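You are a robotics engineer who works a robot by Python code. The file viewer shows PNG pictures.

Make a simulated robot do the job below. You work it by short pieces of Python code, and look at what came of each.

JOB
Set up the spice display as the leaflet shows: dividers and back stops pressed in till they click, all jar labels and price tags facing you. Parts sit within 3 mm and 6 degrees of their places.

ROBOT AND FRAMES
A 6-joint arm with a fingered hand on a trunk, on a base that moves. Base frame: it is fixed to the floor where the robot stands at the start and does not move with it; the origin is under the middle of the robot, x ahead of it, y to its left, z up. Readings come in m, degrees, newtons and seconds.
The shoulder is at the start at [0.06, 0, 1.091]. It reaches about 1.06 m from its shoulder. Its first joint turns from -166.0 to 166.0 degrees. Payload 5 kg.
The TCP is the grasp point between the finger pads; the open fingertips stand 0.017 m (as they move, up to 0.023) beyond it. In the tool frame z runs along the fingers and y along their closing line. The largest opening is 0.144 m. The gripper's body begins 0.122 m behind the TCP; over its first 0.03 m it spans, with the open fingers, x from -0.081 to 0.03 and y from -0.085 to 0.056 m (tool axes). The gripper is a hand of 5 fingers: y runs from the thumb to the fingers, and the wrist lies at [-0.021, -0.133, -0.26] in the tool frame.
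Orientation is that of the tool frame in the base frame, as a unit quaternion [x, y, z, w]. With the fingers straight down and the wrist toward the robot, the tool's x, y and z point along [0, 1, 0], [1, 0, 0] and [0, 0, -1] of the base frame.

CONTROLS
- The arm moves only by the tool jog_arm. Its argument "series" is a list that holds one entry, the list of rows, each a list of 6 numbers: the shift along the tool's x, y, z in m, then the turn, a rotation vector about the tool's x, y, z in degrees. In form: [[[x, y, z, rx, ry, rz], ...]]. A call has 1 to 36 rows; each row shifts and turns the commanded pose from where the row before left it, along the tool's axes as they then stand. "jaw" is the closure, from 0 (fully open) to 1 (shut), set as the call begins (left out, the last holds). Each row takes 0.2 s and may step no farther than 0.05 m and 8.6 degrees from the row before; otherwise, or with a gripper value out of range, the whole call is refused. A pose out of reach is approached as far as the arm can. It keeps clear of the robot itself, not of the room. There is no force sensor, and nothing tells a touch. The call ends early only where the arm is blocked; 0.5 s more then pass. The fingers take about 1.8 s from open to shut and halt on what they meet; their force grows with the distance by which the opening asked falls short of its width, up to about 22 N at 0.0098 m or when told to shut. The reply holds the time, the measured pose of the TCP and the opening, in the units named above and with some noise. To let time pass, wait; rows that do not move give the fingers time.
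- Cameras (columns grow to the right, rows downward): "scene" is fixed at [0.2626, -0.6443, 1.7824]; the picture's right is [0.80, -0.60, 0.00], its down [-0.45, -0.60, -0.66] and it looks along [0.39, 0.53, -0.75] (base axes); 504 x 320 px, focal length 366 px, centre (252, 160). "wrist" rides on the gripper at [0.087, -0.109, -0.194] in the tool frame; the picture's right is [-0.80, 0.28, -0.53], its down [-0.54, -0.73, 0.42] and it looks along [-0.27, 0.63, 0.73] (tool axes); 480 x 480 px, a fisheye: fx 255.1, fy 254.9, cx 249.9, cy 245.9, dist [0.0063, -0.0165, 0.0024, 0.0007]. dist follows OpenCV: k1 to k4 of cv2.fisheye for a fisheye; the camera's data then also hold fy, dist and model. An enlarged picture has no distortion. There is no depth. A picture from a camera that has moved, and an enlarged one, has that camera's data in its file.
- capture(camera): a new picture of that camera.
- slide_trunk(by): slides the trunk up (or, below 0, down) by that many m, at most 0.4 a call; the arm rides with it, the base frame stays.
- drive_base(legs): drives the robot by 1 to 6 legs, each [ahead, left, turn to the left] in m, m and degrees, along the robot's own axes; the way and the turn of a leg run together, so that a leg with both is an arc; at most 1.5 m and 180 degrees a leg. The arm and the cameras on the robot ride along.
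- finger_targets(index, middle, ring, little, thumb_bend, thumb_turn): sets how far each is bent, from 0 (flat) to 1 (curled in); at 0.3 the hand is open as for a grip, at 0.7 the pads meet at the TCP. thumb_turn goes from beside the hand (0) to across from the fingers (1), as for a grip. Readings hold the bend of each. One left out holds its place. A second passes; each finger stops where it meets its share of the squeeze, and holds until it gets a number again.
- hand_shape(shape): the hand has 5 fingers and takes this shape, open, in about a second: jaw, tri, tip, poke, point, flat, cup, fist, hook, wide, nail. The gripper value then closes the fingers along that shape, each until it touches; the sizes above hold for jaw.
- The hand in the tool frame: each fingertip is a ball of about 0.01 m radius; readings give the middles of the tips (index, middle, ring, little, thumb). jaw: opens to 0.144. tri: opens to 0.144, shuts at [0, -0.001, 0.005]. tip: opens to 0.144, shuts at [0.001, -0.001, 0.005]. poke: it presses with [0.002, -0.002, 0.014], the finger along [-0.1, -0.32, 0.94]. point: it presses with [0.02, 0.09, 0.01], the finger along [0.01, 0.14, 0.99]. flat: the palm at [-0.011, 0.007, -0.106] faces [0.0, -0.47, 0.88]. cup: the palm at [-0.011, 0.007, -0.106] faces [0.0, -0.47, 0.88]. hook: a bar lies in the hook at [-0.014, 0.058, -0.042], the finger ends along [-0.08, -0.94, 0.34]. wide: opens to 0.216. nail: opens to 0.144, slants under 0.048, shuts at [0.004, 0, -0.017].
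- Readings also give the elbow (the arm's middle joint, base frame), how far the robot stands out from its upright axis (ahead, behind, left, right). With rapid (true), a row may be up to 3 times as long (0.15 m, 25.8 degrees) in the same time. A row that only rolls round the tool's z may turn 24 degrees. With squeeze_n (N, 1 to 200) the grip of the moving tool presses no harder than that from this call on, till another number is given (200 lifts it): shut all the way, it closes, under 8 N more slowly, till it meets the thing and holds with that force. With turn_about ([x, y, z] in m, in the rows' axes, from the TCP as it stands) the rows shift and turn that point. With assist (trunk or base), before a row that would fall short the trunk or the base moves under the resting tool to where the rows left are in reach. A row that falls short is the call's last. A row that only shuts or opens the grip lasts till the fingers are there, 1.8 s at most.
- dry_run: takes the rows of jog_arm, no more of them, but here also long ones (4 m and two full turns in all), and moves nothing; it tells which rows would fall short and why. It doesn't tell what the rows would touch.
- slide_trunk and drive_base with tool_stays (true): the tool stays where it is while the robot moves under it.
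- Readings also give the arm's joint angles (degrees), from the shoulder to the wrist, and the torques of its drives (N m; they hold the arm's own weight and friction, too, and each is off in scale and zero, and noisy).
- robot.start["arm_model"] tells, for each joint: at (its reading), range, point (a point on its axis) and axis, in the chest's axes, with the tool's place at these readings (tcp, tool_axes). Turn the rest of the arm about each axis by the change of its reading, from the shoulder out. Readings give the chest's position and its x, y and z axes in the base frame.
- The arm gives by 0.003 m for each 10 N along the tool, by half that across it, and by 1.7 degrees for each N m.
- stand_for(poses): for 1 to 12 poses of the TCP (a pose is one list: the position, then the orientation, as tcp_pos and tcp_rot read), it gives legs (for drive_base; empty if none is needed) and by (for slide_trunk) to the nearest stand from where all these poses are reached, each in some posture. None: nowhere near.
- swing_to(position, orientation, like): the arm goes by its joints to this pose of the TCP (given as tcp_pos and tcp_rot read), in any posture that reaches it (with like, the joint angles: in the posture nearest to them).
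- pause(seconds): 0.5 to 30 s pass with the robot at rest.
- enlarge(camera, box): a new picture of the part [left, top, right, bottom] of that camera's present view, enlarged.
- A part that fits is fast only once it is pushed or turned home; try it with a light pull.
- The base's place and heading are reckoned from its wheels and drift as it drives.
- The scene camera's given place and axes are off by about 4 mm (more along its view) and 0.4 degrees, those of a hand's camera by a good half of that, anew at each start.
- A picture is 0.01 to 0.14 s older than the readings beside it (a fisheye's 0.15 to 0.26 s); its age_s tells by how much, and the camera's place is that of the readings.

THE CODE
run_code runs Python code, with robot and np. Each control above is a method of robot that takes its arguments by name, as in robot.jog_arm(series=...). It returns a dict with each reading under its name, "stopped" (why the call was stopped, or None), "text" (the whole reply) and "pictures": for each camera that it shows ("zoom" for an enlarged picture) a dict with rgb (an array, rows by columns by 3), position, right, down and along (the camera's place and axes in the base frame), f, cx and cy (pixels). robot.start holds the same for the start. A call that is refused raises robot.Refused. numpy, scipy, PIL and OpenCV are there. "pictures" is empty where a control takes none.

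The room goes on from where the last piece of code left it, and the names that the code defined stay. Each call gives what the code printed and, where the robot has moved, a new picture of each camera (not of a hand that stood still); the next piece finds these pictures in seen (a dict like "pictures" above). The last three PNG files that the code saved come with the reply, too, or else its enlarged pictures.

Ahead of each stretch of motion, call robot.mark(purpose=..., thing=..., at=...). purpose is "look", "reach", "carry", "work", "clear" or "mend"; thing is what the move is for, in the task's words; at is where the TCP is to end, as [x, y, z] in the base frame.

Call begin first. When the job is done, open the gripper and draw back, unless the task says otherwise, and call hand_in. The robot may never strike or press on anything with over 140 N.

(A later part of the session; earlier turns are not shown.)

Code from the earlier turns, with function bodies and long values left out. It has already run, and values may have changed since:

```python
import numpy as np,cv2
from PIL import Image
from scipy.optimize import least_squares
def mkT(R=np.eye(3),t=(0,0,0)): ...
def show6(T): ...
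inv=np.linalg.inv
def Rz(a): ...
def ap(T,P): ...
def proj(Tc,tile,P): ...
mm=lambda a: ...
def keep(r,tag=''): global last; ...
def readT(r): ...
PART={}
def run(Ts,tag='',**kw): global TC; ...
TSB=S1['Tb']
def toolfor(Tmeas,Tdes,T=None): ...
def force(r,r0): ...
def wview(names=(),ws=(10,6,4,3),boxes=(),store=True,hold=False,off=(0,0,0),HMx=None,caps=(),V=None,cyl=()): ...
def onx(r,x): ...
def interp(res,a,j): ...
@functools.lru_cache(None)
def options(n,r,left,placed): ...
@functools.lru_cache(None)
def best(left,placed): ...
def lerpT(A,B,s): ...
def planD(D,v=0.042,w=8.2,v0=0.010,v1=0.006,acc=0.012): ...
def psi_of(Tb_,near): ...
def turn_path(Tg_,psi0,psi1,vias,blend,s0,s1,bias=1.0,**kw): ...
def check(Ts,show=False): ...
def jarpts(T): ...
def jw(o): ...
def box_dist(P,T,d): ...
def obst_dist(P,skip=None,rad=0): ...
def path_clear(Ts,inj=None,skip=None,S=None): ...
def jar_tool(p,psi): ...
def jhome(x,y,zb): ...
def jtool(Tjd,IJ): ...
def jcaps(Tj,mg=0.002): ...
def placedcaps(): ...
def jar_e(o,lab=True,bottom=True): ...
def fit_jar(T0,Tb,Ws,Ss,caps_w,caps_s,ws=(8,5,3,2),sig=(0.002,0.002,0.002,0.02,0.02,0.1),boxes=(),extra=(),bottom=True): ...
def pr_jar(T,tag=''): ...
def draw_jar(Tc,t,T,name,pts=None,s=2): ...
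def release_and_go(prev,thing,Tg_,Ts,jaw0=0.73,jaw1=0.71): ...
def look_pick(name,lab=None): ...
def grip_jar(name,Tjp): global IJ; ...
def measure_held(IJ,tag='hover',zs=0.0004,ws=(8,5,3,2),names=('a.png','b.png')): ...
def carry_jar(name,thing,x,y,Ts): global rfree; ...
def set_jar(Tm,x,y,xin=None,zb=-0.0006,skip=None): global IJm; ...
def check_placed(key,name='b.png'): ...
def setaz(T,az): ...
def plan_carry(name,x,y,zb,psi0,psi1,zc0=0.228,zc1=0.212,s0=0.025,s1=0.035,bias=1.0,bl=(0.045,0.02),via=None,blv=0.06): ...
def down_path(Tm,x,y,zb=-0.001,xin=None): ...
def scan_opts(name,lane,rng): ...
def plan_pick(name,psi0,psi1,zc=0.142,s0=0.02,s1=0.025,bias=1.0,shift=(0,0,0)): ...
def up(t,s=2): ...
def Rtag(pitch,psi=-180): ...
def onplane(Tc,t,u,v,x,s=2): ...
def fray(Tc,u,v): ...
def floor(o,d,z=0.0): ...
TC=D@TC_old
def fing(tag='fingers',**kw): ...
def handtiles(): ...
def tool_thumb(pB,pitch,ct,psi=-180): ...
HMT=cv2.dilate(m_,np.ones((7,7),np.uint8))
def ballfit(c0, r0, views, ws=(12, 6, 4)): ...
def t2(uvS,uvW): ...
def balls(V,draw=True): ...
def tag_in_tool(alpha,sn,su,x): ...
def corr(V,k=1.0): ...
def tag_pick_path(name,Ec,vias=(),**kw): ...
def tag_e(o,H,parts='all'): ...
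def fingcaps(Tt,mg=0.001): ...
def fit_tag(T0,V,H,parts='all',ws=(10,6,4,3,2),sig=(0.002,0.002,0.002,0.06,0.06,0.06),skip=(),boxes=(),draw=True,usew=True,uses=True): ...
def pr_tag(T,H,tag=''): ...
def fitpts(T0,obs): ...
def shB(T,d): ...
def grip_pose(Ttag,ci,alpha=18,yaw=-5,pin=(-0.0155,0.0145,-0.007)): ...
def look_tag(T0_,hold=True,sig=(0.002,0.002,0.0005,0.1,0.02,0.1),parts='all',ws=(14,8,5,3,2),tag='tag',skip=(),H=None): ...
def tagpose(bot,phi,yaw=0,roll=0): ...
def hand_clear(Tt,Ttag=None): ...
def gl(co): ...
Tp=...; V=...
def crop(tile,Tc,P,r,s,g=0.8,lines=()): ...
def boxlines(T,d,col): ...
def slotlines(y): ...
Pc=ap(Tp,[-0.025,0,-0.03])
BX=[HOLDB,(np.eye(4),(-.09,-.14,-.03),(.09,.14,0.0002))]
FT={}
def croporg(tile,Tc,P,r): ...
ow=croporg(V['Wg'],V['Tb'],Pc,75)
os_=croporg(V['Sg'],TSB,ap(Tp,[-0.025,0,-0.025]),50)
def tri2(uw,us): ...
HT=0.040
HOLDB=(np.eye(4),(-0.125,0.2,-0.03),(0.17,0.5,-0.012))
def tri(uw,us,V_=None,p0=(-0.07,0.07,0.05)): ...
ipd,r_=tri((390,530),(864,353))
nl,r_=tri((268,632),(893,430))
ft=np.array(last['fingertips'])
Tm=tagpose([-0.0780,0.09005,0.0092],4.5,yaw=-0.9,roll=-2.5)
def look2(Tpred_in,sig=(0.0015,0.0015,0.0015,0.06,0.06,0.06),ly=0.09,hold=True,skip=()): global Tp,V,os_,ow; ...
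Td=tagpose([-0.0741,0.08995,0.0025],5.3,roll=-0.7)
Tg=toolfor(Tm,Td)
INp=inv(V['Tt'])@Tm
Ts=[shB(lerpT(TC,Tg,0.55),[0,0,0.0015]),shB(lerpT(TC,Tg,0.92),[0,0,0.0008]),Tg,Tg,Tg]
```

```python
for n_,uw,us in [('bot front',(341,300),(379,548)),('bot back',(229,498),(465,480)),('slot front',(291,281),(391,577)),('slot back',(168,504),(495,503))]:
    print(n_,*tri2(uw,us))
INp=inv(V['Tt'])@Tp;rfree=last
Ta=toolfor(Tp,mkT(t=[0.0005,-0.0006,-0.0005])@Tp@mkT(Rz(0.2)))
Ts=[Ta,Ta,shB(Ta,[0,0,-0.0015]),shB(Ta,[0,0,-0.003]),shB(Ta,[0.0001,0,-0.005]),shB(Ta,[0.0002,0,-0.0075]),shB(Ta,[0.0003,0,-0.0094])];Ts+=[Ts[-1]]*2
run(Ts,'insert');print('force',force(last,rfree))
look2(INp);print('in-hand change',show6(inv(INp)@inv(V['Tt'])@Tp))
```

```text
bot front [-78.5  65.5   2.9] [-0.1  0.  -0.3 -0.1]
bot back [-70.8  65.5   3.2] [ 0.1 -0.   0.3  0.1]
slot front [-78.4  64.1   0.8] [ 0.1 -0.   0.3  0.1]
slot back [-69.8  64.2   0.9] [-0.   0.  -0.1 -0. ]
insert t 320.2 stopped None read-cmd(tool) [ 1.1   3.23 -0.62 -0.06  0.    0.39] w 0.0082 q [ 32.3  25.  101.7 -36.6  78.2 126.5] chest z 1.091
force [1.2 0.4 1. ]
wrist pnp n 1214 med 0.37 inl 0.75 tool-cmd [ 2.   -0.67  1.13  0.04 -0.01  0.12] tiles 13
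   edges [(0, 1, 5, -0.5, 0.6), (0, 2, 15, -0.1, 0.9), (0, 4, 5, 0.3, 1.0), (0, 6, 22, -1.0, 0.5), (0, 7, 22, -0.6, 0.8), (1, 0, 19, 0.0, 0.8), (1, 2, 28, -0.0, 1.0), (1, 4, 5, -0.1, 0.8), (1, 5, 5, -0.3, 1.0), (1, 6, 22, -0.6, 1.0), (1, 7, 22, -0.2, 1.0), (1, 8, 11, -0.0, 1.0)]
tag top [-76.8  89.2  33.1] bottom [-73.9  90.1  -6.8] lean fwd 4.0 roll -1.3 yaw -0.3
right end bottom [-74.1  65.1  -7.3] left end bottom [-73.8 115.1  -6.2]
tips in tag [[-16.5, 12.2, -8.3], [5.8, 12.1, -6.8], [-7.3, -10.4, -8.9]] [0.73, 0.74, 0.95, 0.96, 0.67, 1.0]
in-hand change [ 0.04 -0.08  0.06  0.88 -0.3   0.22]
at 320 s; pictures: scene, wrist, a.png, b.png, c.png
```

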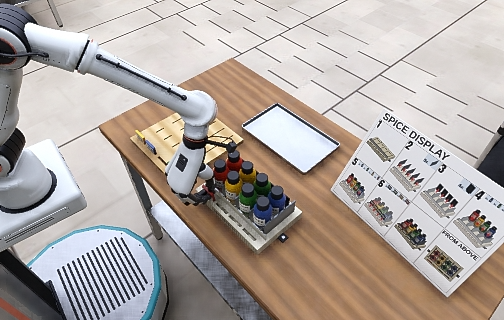

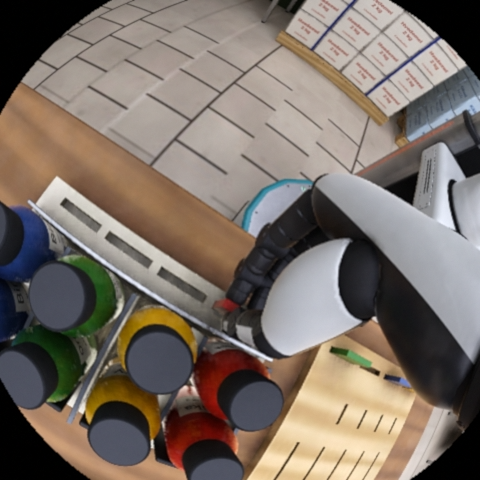

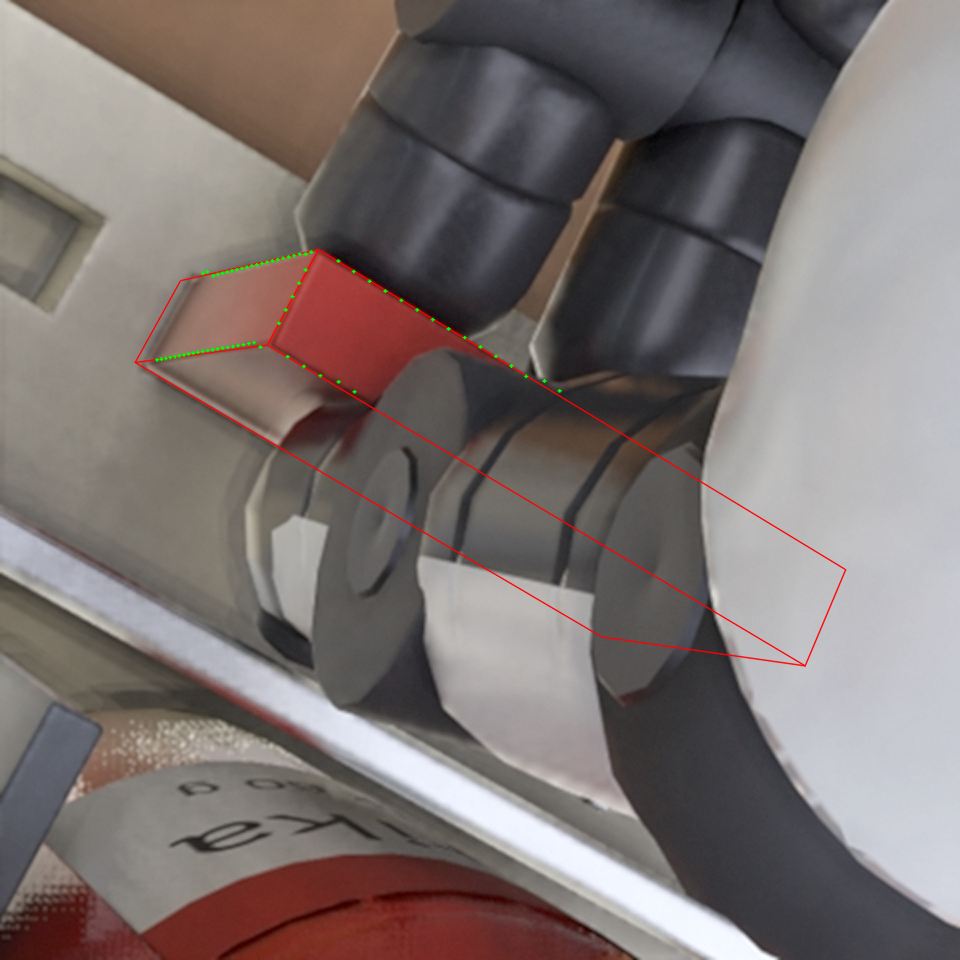

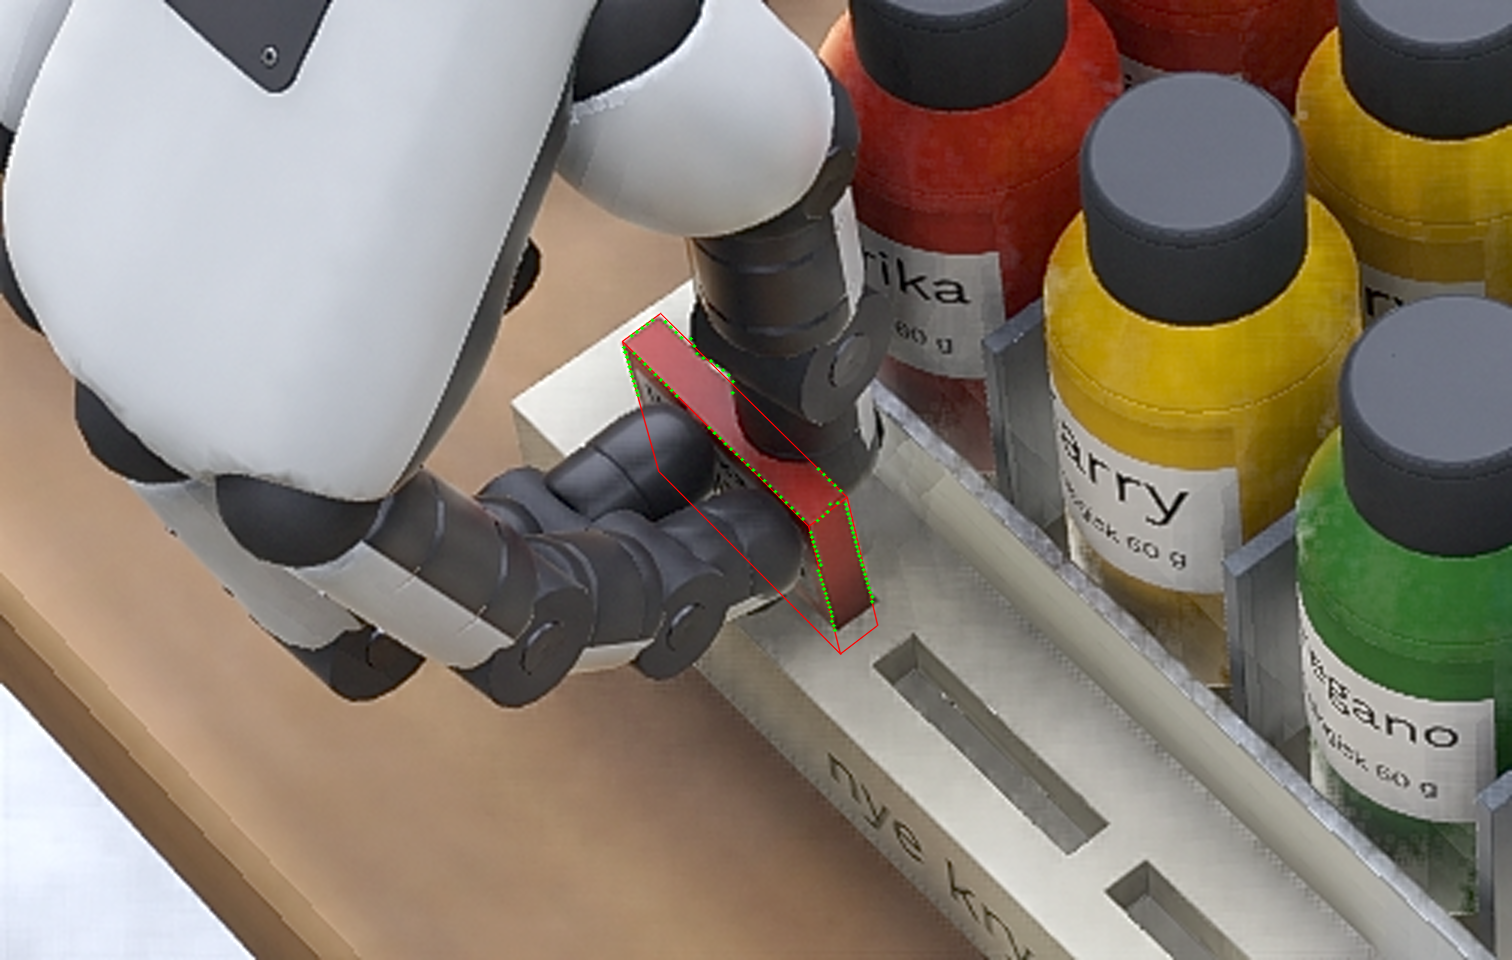

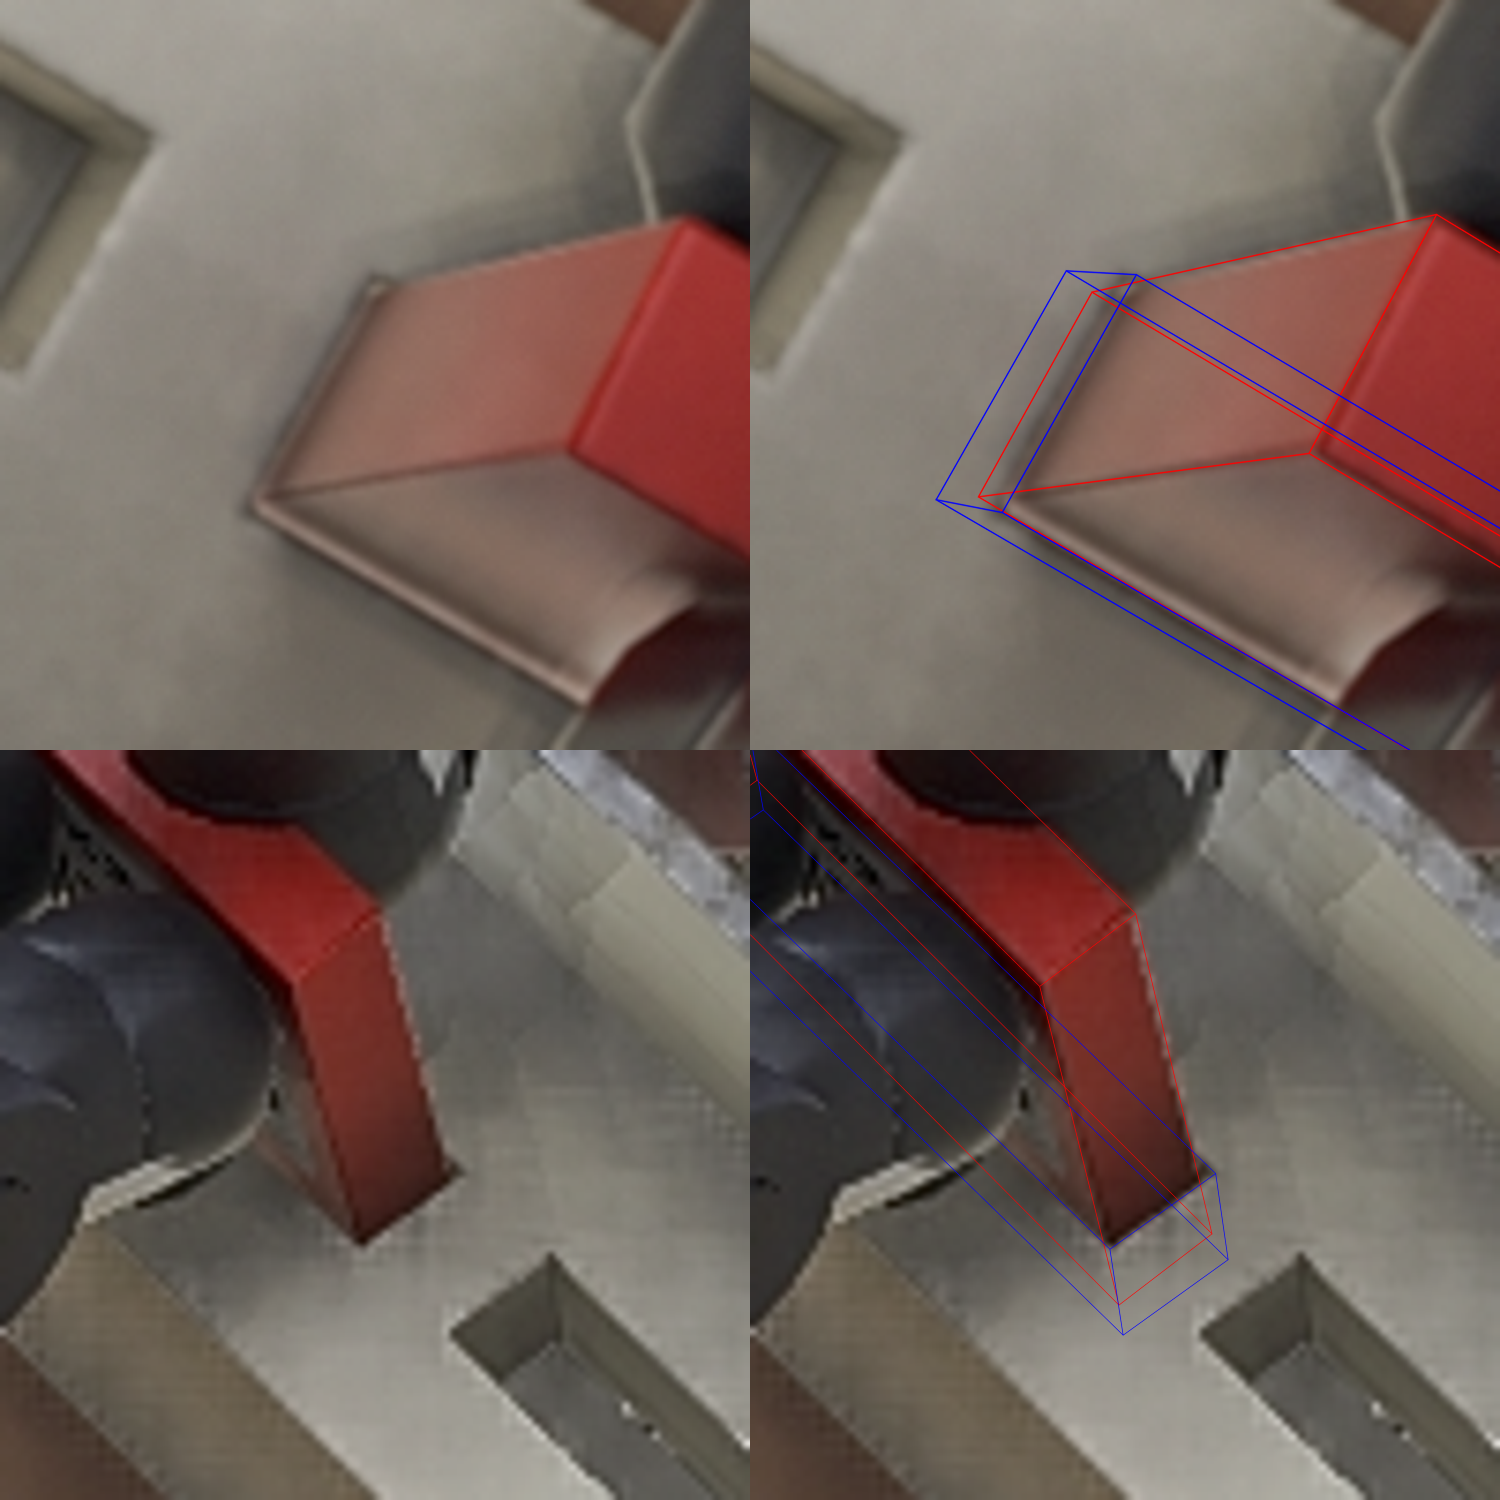

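```python
INrel=Tp.copy();GR1=dict(IN=inv(V['Tt'])@Tp,Tt=V['Tt'].copy(),ft=np.array(last['fingertips']))
robot.mark(purpose='clear',thing='red price tag',at=shB(TC,[-0.02,0.02,0.035])[:3,3].tolist())
fing('release',index=0.71,middle=0.71)
print('force',force(last,rfree))
look2(lambda V:INrel,sig=(0.002,0.002,0.003,0.08,0.06,0.03));print(hand_clear(V['Tt']))
```

```text
release t 321.5 None w 0.0142 [0.7, 0.72, 0.95, 0.96, 0.68, 1.0] [[7.9, 9.5, 5.9], [-13.9, 5.0, 1.5], [-34.6, -10.0, -79.1], [-51.4, -11.5, -88.5], [0.8, -19.1, 5.6]]
force [-2.3 -0.9 -0.8]
wrist pnp n 766 med 0.51 inl 0.81 tool-cmd [ 1.56 -0.68 -0.8  -0.    0.07  0.14] tiles 13
   edges [(0, 2, 3, 0.1, 0.7), (0, 4, 3, 0.2, 1.0), (0, 6, 8, 0.0, 0.6), (0, 7, 3, 0.2, 0.3), (1, 0, 17, -0.3, 0.8), (1, 2, 33, -0.1, 1.0), (1, 4, 5, 0.5, 1.0), (1, 5, 5, 0.2, 1.0), (1, 6, 21, -0.7, 1.0), (1, 7, 21, -0.1, 1.0), (1, 8, 16, -0.1, 1.0)]
tag top [-78.   89.2  31.6] bottom [-73.6  90.3  -8.1] lean fwd 6.3 roll -1.6 yaw -0.1
right end bottom [-73.6  65.4  -8.9] left end bottom [-73.5 115.3  -7.4]
tips in tag [[-16.5, 19.1, -13.2], [5.7, 16.3, -9.6], [-8.2, -8.5, -7.0]] [0.7, 0.72, 0.95, 0.96, 0.68, 1.0]
((1, 'pRf'), np.float64(3.9))
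at 321 s; pictures: scene, wrist, a.png, b.png, c.png
```

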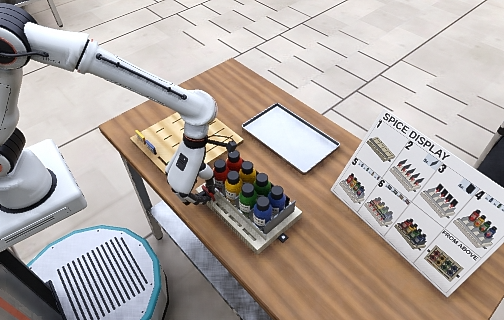

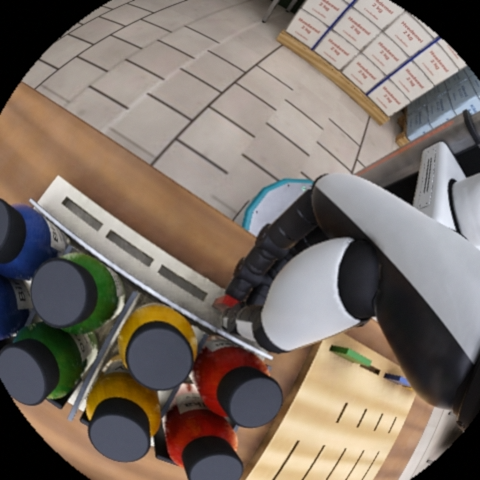

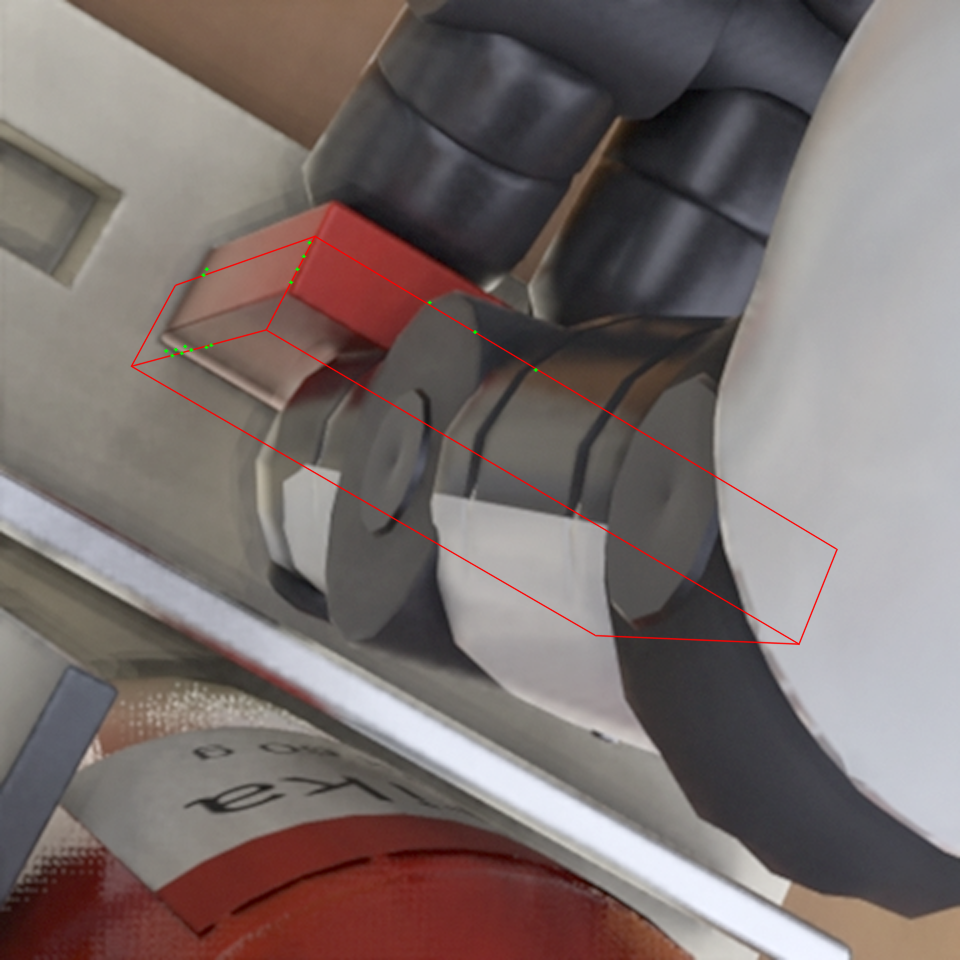

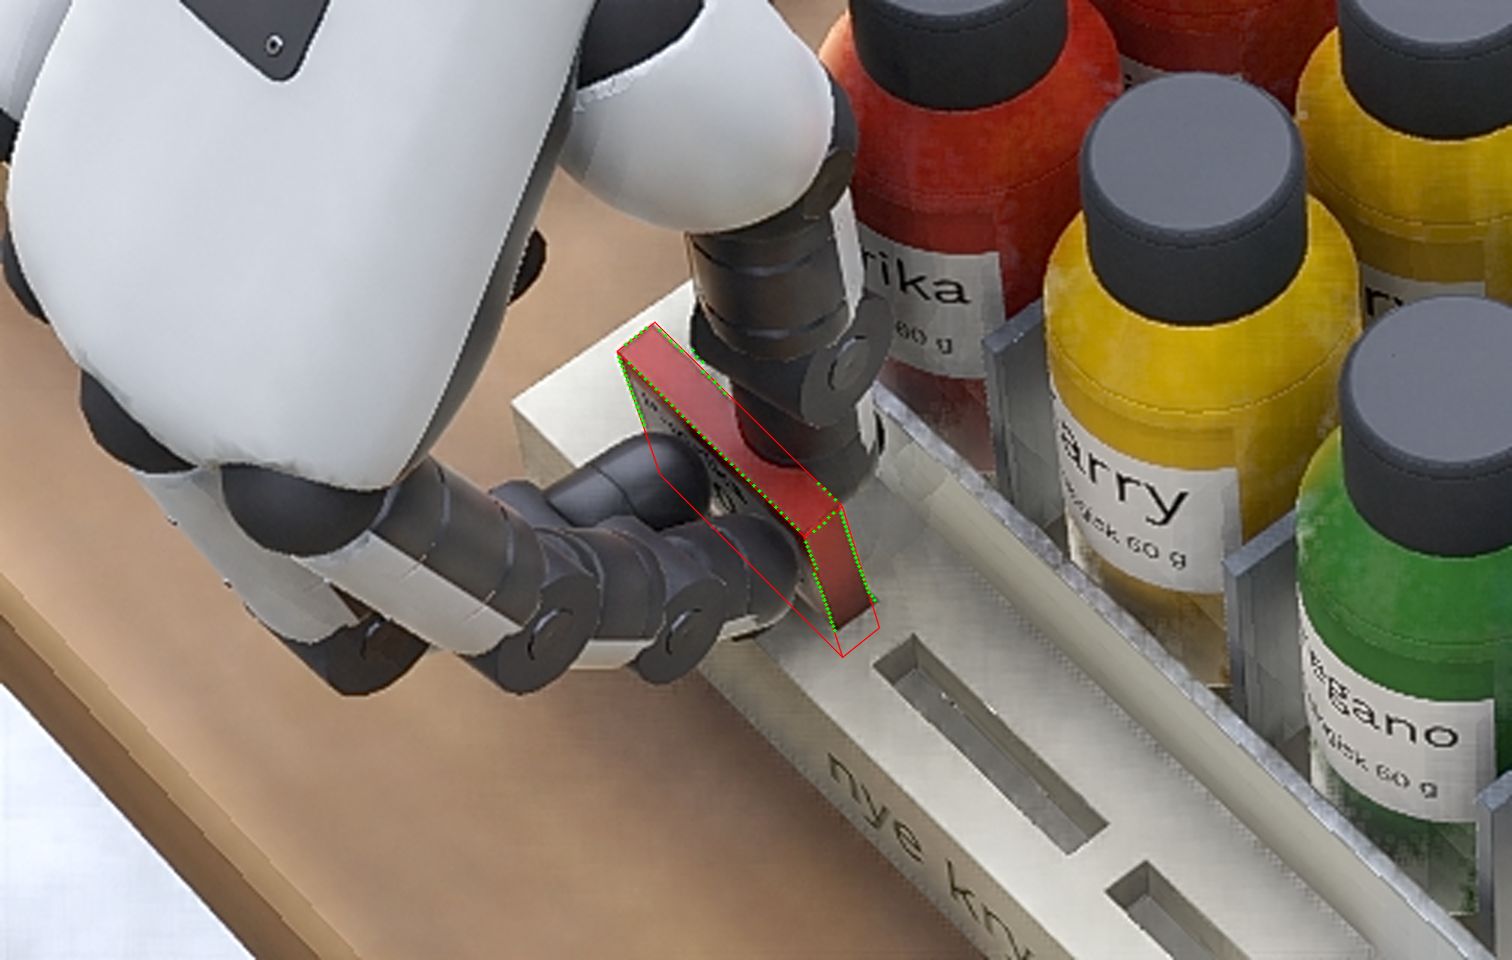

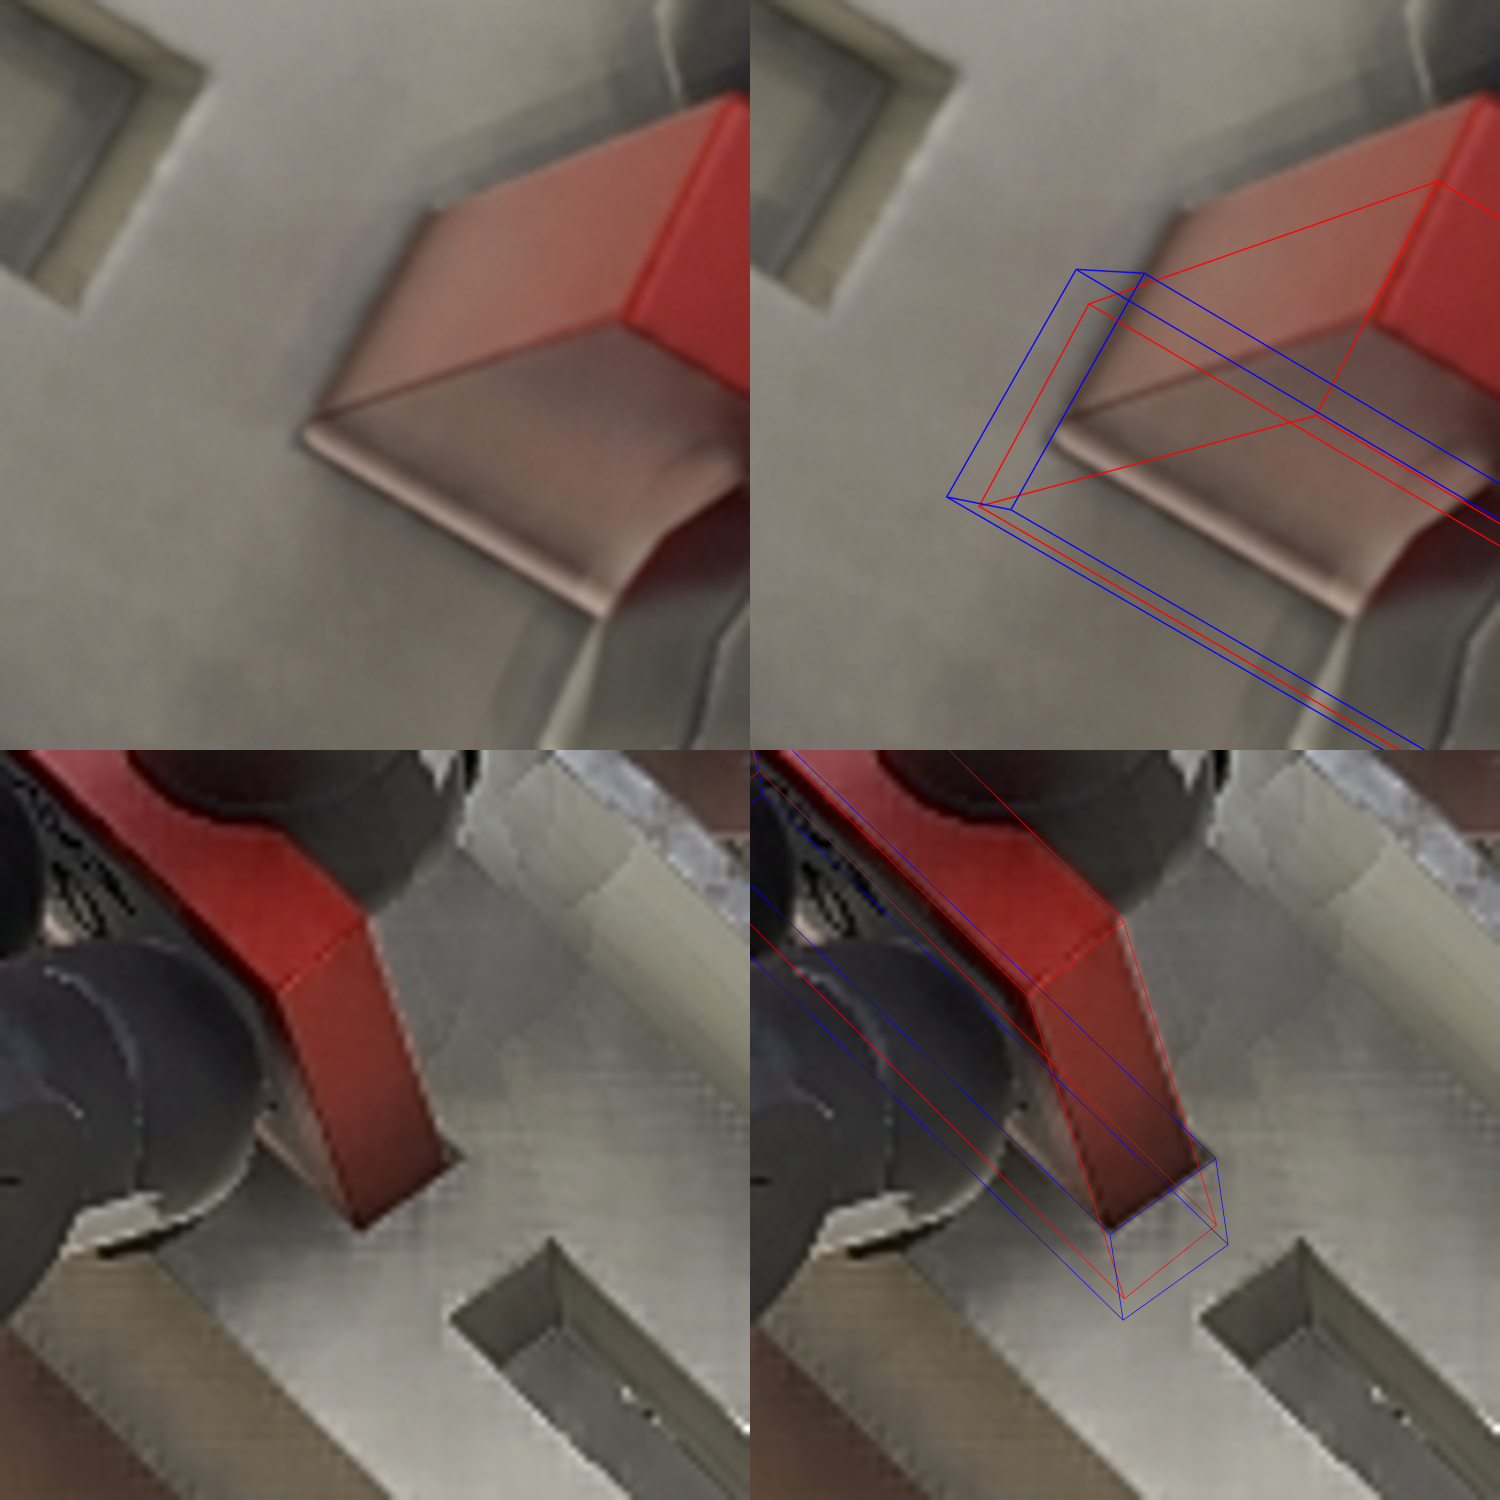

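```python
print(show6(inv(TC)@readT(last)))
Vo=V
V=wview(hold=True,HMx=HMT,caps=placedcaps(),ws=(28,20,14,10,6,4,3),V=dict(Vo))
V.pop('Wg');V.pop('Sg')
Tp=fit_tag(Tp,V,HT,'all',boxes=BX,ws=(8,6,4,3,2),sig=(0.002,0.002,0.003,0.08,0.06,0.03));pr_tag(Tp,HT,'tag')
print('tips in tag',mm(ap(inv(Tp)@V['Tt'],np.array(last['fingertips'])[[0,1,4]])).tolist(),last['bend']);print(hand_clear(V['Tt']))
print('hand moved (B)',mm(V['Tt'][:3,3]-GR1['Tt'][:3,3]),show6(inv(GR1['Tt'])@V['Tt']))
```

```text
[ 1.06  0.49 -0.5   0.02  0.09  0.38]
wrist pnp n 1226 med 0.37 inl 0.76 tool-cmd [ 1.71 -2.8   0.38  0.2   0.09  0.08] tiles 13
   edges [(0, 1, 6, -2.2, 0.3), (0, 2, 14, -0.1, 0.9), (0, 4, 5, 0.1, 1.0), (0, 6, 22, 1.2, 0.3), (0, 7, 21, -0.3, 1.0), (1, 0, 21, -0.3, 0.8), (1, 2, 33, -0.1, 0.9), (1, 4, 5, 0.4, 1.0), (1, 5, 5, -0.1, 1.0), (1, 6, 22, -0.6, 1.0), (1, 7, 21, -0.2, 1.0), (1, 8, 16, 0.1, 1.0)]
tag top [-78.4  88.6  32.6] bottom [-73.8  89.9  -7.1] lean fwd 6.6 roll -1.8 yaw -0.2
tips in tag [[-16.2, 16.5, -14.9], [6.1, 13.8, -11.3], [-7.7, -11.1, -8.8]] [0.7, 0.72, 0.95, 0.96, 0.68, 1.0]
((-1, 'pRf'), np.float64(1.5))
hand moved (B) [1.8 0.4 1.4] [-0.29 -2.13 -0.75  0.15  0.1  -0.04]
at 321 s; pictures: a.png, b.png
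```

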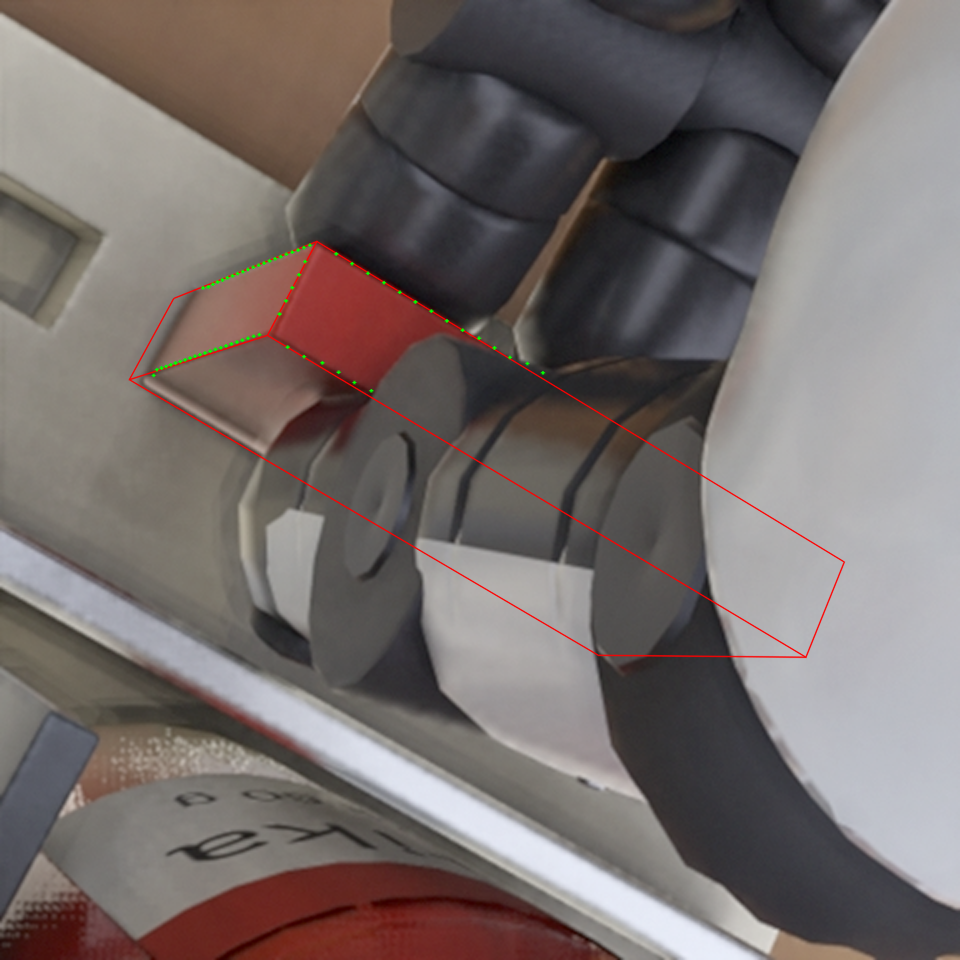

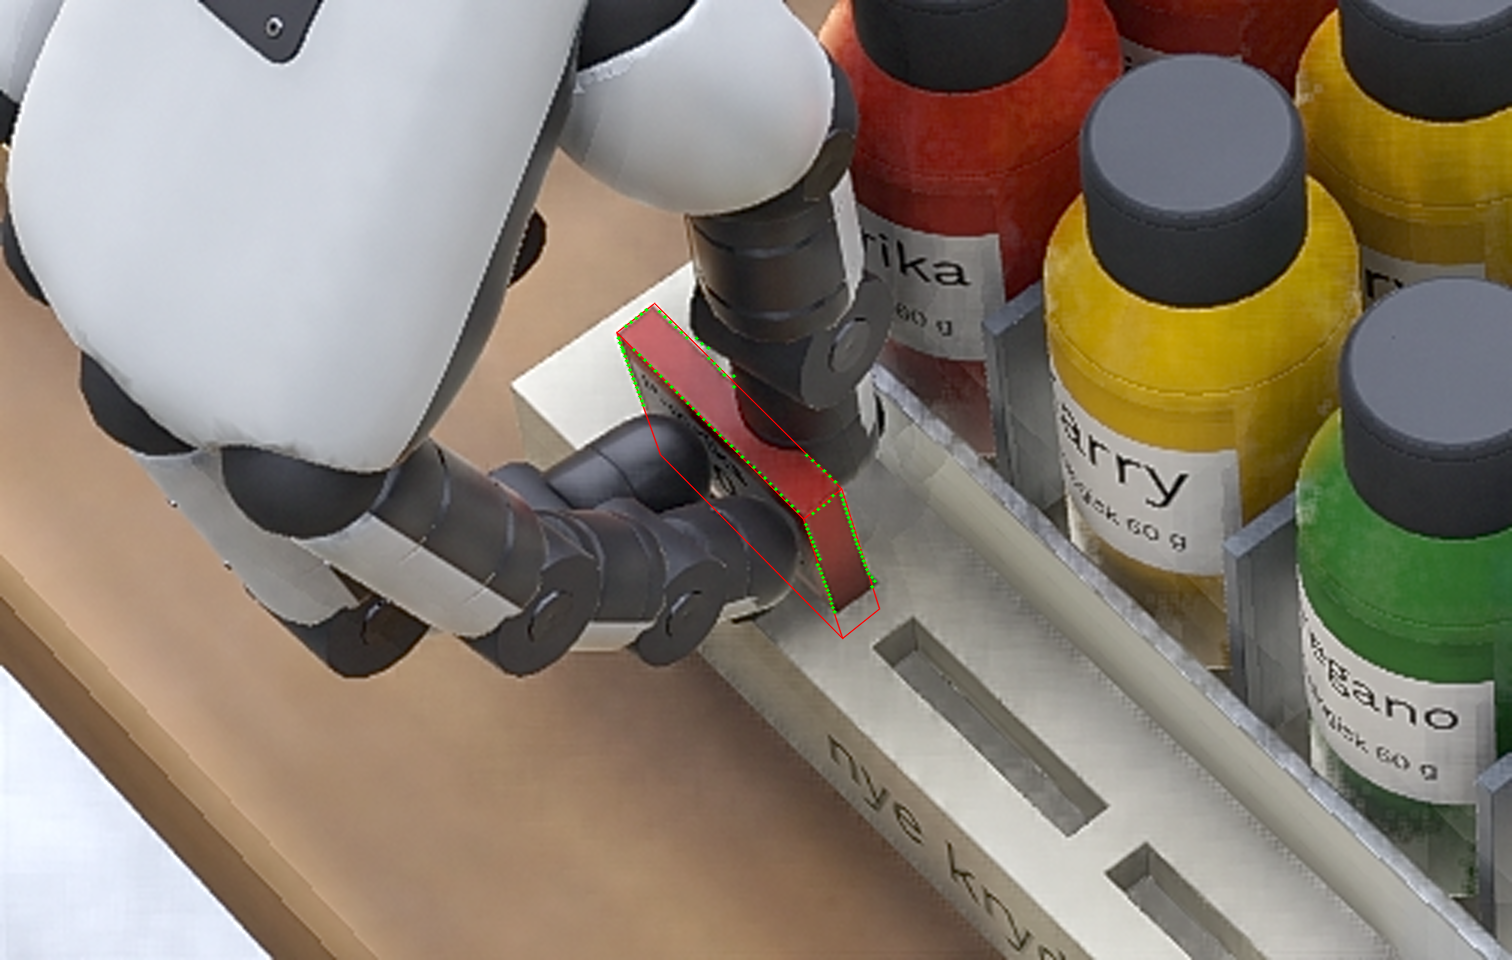

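```python
Tr=TC.copy()
Ts=[shB(Tr,d_) for d_ in ([0.0012,0,0.0008],[0.002,0,0.003],[0.002,0,0.008],[0.0012,0,0.015],[-0.002,0,0.023],[-0.006,0,0.027])];Ts+=[Ts[-1]]*2
run(Ts,'clear')
Tseat=tagpose([-0.074,0.09,-0.010],0)
look2(lambda V:tagpose([-0.074,0.09,-0.009],2),sig=(0.002,0.002,0.003,0.08,0.06,0.03));print(hand_clear(V['Tt']))
```

```text
clear t 323.2 stopped None read-cmd(tool) [ 0.96  0.3  -1.72 -0.13 -0.08  0.41] w 0.0094 q [ 32.7  22.  101.8 -37.5  81.5 124.1] chest z 1.091
wrist pnp n 1565 med 0.41 inl 0.79 tool-cmd [ 1.53 -0.23  0.58  0.09  0.    0.1 ] tiles 15
   edges [(0, 1, 7, -0.0, 1.0), (0, 2, 2, -1.8, 0.0), (0, 4, 1, 0.0, 1.0), (0, 6, 16, -0.2, 0.5), (0, 7, 6, -0.4, 0.5), (1, 0, 8, 0.2, 0.8), (1, 2, 11, 2.5, 0.1), (1, 6, 11, 0.5, 0.7), (1, 7, 13, 0.4, 0.6), (1, 8, 2, 0.4, 1.0)]
tag top [-74.6  90.3  29.9] bottom [-74.1  94.3  -9.9] lean fwd 0.7 roll -5.7 yaw 0.2
right end bottom [-74.   69.4 -12.3] left end bottom [-74.2 119.2  -7.4]
tips in tag [[-14.4, 24.6, 17.7], [7.2, 22.7, 17.8], [-6.8, 2.5, 21.2]] [0.71, 0.72, 0.95, 0.96, 0.69, 1.0]
((9, 'pRf'), np.float64(24.2))
at 323 s; pictures: scene, wrist, a.png, b.png, c.png
```

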